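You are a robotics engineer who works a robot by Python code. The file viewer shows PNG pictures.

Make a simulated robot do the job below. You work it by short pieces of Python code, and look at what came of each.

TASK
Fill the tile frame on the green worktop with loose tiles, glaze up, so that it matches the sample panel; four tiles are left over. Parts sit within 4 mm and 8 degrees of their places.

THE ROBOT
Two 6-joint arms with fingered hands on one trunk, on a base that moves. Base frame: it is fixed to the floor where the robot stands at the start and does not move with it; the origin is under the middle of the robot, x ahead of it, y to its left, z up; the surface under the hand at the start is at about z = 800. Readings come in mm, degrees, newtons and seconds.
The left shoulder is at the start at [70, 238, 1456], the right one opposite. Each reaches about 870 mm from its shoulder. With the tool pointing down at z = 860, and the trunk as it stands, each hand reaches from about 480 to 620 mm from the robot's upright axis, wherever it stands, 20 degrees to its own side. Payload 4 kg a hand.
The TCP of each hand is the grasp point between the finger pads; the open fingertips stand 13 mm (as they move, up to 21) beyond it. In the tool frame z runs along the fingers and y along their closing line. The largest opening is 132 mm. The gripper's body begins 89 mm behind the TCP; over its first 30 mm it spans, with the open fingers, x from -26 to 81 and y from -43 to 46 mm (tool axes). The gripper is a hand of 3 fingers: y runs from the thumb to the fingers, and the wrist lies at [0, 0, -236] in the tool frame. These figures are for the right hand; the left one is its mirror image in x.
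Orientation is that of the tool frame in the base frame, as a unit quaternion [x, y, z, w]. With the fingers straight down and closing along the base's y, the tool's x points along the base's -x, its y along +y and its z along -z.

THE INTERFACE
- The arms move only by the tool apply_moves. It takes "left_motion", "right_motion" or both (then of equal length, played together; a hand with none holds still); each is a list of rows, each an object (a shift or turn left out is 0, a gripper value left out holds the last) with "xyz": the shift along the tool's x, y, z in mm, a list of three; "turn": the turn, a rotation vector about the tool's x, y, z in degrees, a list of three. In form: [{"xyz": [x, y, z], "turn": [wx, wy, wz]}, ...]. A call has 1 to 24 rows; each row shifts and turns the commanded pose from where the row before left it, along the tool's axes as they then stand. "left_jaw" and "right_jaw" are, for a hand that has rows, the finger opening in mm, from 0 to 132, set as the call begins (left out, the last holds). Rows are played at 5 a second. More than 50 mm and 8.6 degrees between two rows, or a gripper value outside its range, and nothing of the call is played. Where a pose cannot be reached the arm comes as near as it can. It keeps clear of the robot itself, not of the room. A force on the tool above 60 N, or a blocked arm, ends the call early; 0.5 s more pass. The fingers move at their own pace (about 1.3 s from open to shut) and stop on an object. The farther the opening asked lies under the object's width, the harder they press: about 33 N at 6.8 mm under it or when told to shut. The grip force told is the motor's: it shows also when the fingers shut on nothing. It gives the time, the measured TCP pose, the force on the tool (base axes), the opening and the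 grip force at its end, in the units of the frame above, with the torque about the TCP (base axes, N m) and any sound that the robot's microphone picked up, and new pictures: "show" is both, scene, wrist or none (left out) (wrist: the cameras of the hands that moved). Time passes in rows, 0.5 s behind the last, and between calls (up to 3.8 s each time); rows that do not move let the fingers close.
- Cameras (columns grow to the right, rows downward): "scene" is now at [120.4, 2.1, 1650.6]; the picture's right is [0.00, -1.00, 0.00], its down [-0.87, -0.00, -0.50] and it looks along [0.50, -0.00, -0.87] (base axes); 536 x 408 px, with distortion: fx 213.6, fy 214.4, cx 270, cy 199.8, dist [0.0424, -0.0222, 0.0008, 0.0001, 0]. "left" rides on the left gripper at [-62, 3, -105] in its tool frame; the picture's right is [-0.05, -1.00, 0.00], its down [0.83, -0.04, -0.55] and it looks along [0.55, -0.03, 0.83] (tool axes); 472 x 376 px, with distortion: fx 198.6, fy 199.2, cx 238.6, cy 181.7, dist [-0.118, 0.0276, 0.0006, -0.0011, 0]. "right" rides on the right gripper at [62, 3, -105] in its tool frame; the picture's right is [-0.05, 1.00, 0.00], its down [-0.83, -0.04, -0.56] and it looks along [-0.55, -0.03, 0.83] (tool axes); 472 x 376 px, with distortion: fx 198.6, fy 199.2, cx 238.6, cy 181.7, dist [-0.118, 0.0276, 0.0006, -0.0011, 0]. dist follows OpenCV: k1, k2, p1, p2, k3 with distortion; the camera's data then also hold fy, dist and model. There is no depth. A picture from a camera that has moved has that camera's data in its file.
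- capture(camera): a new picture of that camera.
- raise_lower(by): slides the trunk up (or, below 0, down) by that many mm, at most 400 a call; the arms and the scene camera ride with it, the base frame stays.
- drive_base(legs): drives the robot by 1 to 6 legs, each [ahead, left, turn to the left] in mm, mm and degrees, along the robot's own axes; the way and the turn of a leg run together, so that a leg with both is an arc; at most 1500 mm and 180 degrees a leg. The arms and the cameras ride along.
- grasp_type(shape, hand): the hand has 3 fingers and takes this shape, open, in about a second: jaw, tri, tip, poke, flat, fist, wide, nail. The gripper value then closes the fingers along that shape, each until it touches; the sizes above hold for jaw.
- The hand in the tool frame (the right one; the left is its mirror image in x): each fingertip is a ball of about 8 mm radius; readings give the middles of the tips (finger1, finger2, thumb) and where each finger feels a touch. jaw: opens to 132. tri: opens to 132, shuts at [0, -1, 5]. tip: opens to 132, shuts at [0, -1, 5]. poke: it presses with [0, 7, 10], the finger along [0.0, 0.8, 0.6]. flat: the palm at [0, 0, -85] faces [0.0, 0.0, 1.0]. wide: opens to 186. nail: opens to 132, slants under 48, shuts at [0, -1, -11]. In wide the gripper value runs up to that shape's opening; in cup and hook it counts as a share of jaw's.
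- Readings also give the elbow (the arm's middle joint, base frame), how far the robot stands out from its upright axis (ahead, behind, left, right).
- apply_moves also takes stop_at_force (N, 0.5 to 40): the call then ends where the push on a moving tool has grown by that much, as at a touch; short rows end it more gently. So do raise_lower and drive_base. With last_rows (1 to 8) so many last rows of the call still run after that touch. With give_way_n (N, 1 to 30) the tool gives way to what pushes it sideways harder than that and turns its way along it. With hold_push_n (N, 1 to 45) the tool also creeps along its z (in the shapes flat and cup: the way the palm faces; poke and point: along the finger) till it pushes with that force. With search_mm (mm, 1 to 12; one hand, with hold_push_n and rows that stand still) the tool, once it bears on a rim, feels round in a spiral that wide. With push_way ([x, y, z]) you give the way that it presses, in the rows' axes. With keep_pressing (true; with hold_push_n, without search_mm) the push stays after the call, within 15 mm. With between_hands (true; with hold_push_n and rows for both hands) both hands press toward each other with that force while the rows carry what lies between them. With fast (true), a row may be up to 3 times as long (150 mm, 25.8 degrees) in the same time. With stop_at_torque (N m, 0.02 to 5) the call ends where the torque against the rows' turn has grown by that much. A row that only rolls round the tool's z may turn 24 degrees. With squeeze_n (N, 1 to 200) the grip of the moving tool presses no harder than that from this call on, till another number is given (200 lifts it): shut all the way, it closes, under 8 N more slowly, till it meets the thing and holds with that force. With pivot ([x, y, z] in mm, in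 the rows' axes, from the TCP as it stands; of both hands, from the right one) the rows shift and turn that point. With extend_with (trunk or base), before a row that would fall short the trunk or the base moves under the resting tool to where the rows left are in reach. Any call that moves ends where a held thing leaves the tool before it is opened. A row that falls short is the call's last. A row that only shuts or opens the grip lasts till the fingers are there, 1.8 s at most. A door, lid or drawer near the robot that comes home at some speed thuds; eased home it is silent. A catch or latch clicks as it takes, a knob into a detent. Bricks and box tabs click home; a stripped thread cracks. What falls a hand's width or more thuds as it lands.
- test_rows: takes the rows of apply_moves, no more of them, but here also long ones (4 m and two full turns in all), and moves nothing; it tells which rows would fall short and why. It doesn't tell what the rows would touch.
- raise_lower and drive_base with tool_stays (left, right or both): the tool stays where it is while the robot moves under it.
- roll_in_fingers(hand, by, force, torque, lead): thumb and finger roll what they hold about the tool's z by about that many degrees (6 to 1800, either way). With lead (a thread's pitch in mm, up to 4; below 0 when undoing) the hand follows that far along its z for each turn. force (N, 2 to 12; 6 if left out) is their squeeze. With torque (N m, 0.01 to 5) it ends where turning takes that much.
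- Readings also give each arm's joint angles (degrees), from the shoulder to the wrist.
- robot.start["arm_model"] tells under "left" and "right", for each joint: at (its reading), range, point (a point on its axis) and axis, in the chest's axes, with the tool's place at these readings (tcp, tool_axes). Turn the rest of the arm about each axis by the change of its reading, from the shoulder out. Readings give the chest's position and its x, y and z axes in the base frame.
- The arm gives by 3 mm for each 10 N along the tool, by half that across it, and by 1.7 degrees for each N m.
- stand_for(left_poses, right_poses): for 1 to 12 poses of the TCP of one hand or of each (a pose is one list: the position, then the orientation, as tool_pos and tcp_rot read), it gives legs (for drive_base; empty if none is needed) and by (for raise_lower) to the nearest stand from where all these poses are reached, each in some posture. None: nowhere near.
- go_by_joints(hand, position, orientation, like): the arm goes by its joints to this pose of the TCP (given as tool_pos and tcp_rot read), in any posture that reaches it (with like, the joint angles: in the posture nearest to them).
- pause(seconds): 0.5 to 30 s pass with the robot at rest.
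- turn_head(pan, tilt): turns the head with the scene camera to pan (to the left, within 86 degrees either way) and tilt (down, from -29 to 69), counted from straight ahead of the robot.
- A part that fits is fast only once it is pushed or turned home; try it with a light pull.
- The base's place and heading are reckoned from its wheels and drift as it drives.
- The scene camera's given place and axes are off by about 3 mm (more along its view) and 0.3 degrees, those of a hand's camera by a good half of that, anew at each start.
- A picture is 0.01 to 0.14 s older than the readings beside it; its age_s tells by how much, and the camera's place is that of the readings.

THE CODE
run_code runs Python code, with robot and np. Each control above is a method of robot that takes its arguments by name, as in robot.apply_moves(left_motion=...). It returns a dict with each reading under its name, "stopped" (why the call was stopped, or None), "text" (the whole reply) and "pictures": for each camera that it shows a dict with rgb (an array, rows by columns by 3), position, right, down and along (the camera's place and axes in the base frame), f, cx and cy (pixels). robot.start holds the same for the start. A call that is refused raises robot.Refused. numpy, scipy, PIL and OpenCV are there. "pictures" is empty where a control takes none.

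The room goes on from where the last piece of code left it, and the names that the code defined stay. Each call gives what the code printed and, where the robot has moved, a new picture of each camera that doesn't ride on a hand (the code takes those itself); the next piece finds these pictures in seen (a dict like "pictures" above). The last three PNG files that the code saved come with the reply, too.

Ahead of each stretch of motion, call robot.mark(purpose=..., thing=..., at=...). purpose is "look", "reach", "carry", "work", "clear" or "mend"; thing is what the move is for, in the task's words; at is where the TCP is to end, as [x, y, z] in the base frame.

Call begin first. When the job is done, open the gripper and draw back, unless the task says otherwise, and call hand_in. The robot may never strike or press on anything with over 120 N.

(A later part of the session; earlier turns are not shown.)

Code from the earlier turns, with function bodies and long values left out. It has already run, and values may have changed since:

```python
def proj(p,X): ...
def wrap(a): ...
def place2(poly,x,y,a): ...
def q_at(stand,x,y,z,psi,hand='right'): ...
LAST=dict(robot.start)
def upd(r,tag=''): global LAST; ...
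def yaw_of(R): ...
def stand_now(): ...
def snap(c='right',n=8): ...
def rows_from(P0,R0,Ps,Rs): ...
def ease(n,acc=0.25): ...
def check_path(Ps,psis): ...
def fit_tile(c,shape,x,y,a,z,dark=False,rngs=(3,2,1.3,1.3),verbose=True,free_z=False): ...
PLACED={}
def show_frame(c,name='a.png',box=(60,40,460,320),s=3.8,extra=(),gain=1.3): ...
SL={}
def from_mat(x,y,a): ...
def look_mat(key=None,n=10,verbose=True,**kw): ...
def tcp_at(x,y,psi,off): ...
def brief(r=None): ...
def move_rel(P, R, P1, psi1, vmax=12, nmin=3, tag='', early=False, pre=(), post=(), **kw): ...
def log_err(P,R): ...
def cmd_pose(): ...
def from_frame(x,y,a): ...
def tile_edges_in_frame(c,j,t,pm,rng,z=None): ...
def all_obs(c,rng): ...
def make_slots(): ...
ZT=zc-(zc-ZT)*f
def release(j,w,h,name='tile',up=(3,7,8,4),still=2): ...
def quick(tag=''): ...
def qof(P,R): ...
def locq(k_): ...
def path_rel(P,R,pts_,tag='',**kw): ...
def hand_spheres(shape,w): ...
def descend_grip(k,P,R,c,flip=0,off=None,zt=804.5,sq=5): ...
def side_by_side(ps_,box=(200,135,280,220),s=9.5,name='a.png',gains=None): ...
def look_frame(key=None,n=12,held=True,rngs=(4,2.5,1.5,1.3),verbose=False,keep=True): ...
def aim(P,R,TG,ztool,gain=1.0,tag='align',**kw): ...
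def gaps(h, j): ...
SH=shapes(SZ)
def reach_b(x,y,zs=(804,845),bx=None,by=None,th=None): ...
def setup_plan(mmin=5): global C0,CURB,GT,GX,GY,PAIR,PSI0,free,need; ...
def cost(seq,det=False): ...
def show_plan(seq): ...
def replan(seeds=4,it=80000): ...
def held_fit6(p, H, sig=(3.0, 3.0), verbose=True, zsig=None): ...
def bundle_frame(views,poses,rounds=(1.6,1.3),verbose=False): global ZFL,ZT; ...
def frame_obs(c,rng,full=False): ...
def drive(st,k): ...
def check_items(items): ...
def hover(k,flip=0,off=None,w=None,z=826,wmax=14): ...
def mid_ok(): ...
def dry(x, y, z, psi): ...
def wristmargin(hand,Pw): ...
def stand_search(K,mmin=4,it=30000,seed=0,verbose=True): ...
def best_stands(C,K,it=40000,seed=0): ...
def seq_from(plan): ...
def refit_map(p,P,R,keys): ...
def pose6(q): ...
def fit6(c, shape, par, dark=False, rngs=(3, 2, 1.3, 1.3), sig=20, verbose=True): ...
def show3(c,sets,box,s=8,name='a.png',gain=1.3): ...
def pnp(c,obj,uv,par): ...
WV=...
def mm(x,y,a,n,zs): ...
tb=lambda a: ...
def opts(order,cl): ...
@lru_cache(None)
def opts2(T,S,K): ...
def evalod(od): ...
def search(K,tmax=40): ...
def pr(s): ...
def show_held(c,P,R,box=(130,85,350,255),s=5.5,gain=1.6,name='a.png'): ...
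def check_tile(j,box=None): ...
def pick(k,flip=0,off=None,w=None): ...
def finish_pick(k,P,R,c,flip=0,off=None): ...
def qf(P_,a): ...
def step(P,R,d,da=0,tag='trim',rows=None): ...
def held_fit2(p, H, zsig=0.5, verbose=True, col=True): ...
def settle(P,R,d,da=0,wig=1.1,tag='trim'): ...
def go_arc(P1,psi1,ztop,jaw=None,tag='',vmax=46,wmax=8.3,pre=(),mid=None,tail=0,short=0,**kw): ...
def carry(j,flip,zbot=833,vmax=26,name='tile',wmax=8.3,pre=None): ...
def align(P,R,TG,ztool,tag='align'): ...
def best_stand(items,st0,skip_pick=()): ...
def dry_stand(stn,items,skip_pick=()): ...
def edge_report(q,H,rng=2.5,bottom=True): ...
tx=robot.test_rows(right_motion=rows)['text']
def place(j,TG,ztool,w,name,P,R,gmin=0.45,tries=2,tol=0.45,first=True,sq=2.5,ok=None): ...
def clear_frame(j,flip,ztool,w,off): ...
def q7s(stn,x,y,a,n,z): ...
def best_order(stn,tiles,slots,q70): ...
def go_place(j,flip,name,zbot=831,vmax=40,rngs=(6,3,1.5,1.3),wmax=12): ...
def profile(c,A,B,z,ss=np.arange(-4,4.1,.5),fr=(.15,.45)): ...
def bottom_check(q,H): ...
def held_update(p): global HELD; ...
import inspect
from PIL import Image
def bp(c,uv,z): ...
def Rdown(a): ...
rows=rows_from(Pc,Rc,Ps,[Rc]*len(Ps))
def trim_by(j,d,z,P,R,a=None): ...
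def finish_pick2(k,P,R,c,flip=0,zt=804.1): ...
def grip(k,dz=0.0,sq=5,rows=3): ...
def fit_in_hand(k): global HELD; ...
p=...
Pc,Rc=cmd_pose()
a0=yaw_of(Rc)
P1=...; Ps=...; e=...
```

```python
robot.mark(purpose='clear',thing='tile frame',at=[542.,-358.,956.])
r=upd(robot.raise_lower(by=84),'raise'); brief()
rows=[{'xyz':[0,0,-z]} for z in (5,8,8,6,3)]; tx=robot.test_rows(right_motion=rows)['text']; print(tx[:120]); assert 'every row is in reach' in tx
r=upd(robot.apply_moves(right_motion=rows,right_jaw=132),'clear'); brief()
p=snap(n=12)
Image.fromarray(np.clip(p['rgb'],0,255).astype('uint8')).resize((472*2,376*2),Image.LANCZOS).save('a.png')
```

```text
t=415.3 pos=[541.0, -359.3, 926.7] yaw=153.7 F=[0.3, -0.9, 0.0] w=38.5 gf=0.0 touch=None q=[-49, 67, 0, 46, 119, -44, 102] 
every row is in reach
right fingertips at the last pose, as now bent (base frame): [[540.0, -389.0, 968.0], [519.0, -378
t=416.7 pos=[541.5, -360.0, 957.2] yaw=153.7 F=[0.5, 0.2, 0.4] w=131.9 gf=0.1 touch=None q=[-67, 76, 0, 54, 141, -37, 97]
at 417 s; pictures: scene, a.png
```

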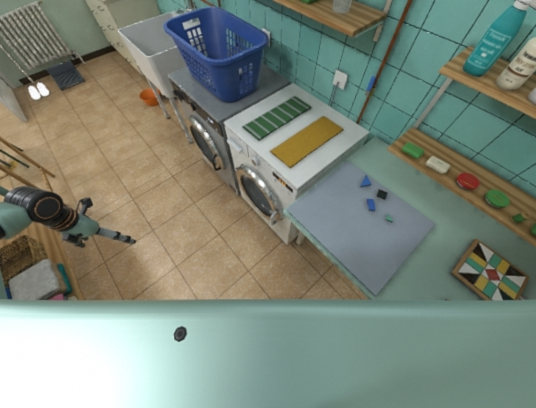

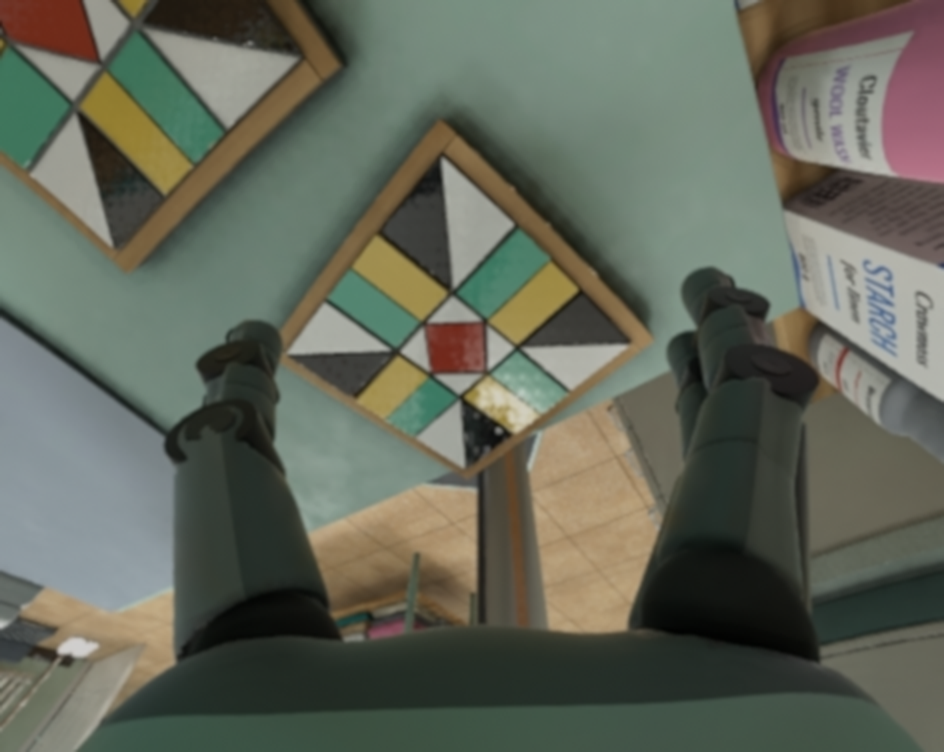

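```python
import cv2
p,P,R,c=look_frame('end',held=False,rngs=(6,3,1.8,1.5),keep=False)
def rectify(c,cx,cy,a,z,half=112,s=2.6):
    n=int(2*half*s); g=(np.arange(n)+.5)/s-half; U,Vv=np.meshgrid(g,g); XY=place2(np.c_[-Vv.ravel(),-U.ravel()],cx,cy,a)
    uv=proj(c,np.c_[XY,np.full(len(XY),z)]).astype('float32').reshape(n,n,2)
    return np.clip(cv2.remap(c['rgb'].astype('float32'),uv[...,0],uv[...,1],cv2.INTER_CUBIC)*1.3,0,255).astype('uint8')
A_=rectify(c,0,0,0,ZT)
s=snap('scene')
cs=np.array([(476,241),(451,272),(497,303),(527,277)],float)
Es=bp(s,cs,819); print(Es)
ctrS=Es.mean(0); d=Es[0]-Es[1]; aS=np.degrees(np.arctan2(d[1],d[0])); print(ctrS,aS)
B_=rectify(s,*ctrS,aS,ZT)
Image.fromarray(np.hstack([A_,B_])).save('a.png')
for j,t in PLACED.items():
    sl=SL[j]; n={'R':2,'Q':4}.get(t['s'],1)
    try:
        par,per=fit_tile(dict(c,wv=WV[j[0]]),t['s'],t['x'],t['y'],t['a'],ZT,rngs=(3,2,2),verbose=False)
        print(j,'laid',np.round([t['x']-sl['x'],t['y']-sl['y'],wrap((t['a']-sl['a'])*n)/n],1),'now',np.round([par[0]-sl['x'],par[1]-sl['y'],wrap((par[2]-sl['a'])*n)/n],1),per)
    except Exception as e: print(j,'fit failed',e)
show_frame(c,box=(130,50,340,250),s=5,extra=[(place2(SH[q['s']],q['x'],q['y'],q['a']),ZT,'yellow') for q in PLACED.values()],gain=1.5,name='b.png')
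```

```text
tool [ 48.32 -72.84 956.5 ] 135.69 [0.12 0.08] tile  n=308 inl=0.94 d=[ 0.57  0.2  -0.03]
[[ 839.84238465 -130.04962991]
 [ 641.90332903 -135.0117159 ]
 [ 673.47531475 -295.20621708]
 [ 858.29386072 -324.87520945]]
[ 753.37872229 -221.28569309] 1.436033172705416
G@1 laid [-0.7  0.6 -0.1] now [ 0.6  0.7 -0.1] [None, (24, -0.3), (53, 0.01), (24, -0.19)]
Y@2 laid [-0.5 -0.   0.4] now [-1.2 -0.1 -0.1] [None, None, (53, 0.0), (24, -0.0)]
s@1 laid [ 0.2  0.3 -1. ] now [ 0.2  0.3 -1.1] [(22, -0.15), (34, -0.15), (22, -0.2)]
s@0 laid [0.1 0.1 0. ] now [ 0.1 -0.2  1.2] [(22, 0.0), None, None]
s@3 laid [ 0.4 -0.5 -0.3] now [ 0.6 -0.7 -0.9] [None, (34, 0.0), None]
s@2 laid [-0.6 -0.2 -0.3] now [-0.3 -0.7 -0.4] [None, (34, -0.0), (22, 0.0)]
R@0 laid [ 0.9 -0.6 -0.1] now [ 2.9 -0.8 -1.3] [(35, 0.11), (35, 0.11), (11, 0.17), (35, 0.17)]
B@0 laid [ 0.3  0.1 -0.8] now [ 2.8 -0.3 -0.2] [(14, 0.31), (75, 0.09), (52, 0.1)]
G@2 laid [-0.6  0.4  0.3] now [ 0.2 -0.8  0.2] [None, None, (53, -0.0), (24, 0.01)]
W@1 laid [ 0.2 -0.1 -0.2] now [ 0.2 -0.3 -1.1] [(17, -0.01), None, None]
G@3 laid [-0.  -0.2  0. ] now [ 0.6 -0.9 -0.7] [None, (24, 0.0), (53, 0.11), None]
B@2 laid [ 0.2  0.1 -0.2] now [ 3.9  5.7 -0.1] [(16, -0.01), (71, -0.0), None]
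Y@3 laid [0.2 0.5 0.4] now [ 0.4 -0.1  0.2] [None, (24, 0.01), (53, -0.0), None]
G@0 laid [ 0.5 -0.2  0. ] now [ 0.8 -0.9 -0.1] [(47, 0.71), (24, -0.19), (53, 0.09), (24, -0.21)]
W@2 laid [ 0.8  0.2 -0.2] now [ 0.8  0.  -0.1] [(52, -0.1), (75, -0.1), (52, -0.1)]
B@1 laid [ 0.3  0.2 -0.6] now [ 0.2  2.6 -0.1] [(4, -1.38), (75, -0.01), (48, -0.01)]
Y@1 laid [-1.1  0.4  0.3] now [-0.4  0.5  0.2] [None, (24, -0.15), (53, 0.01), (24, -0.1)]
B@3 laid [-0.4 -0.3  0.7] now [1.9 3.6 0. ] [(52, -0.0), None, (52, 0.0)]
Y@0 laid [ 0.3 -0.2  0.3] now [ 0.6 -0.9  0.3] [(53, 0.01), (24, -0.1), None, (24, -0.1)]
W@0 laid [ 0.3  0.1 -0.1] now [ 0.7  0.1 -0.1] [(52, -0.1), (75, -0.09), (52, -0.11)]
W@3 laid [0.4 0.1 0.9] now [ 0.5 -0.   1.1] [None, (75, -0.0), (52, -0.0)]
at 417 s; pictures: a.png, b.png
```

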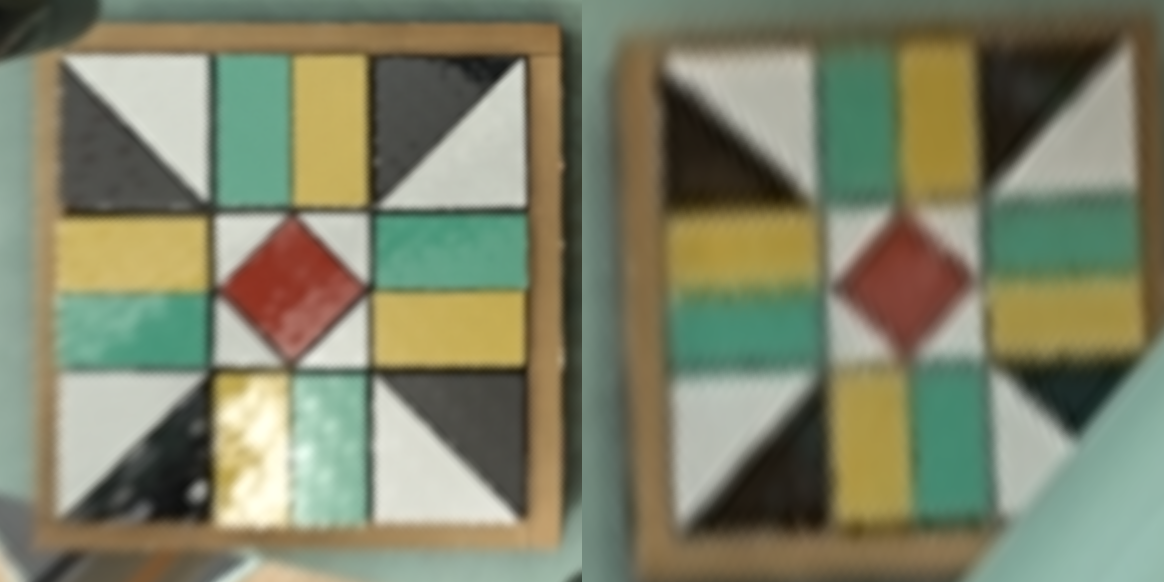

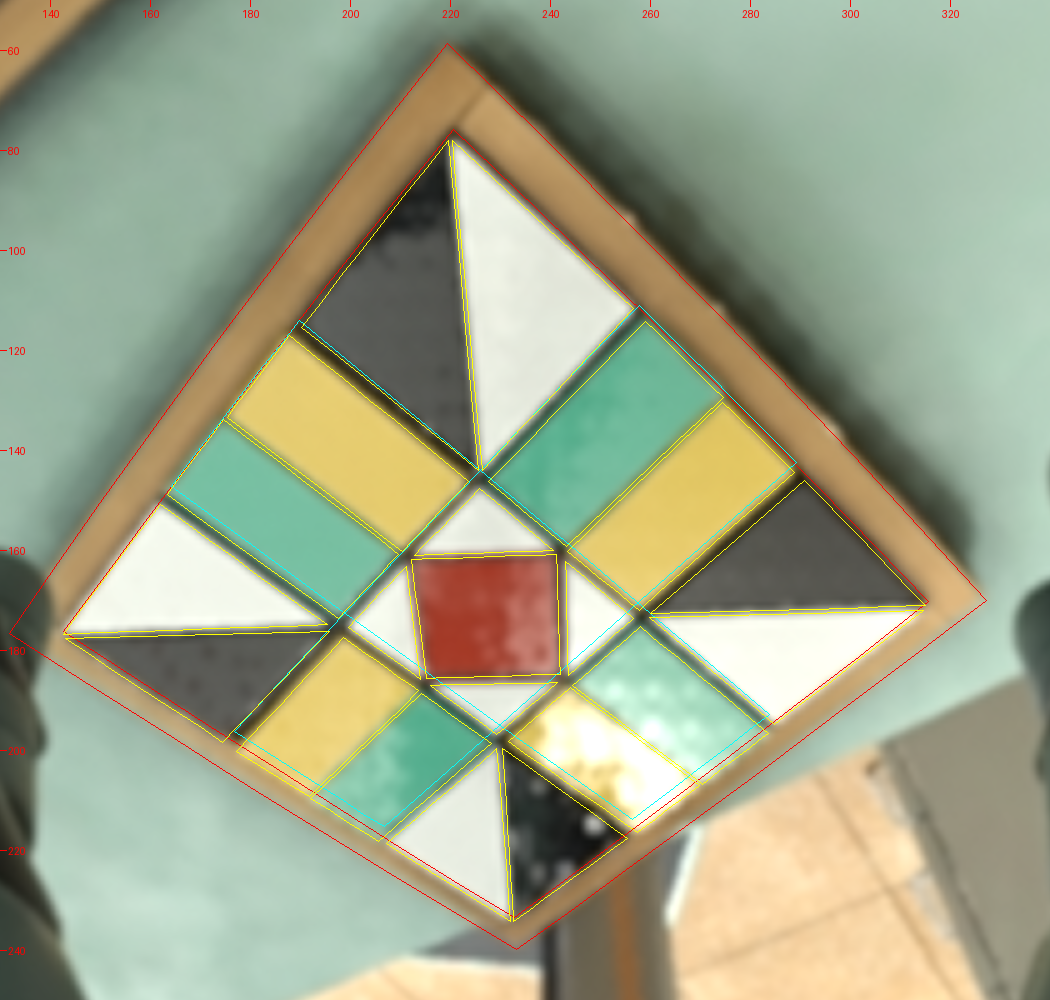

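Request:
hand_in()

```text
Handed in.
```

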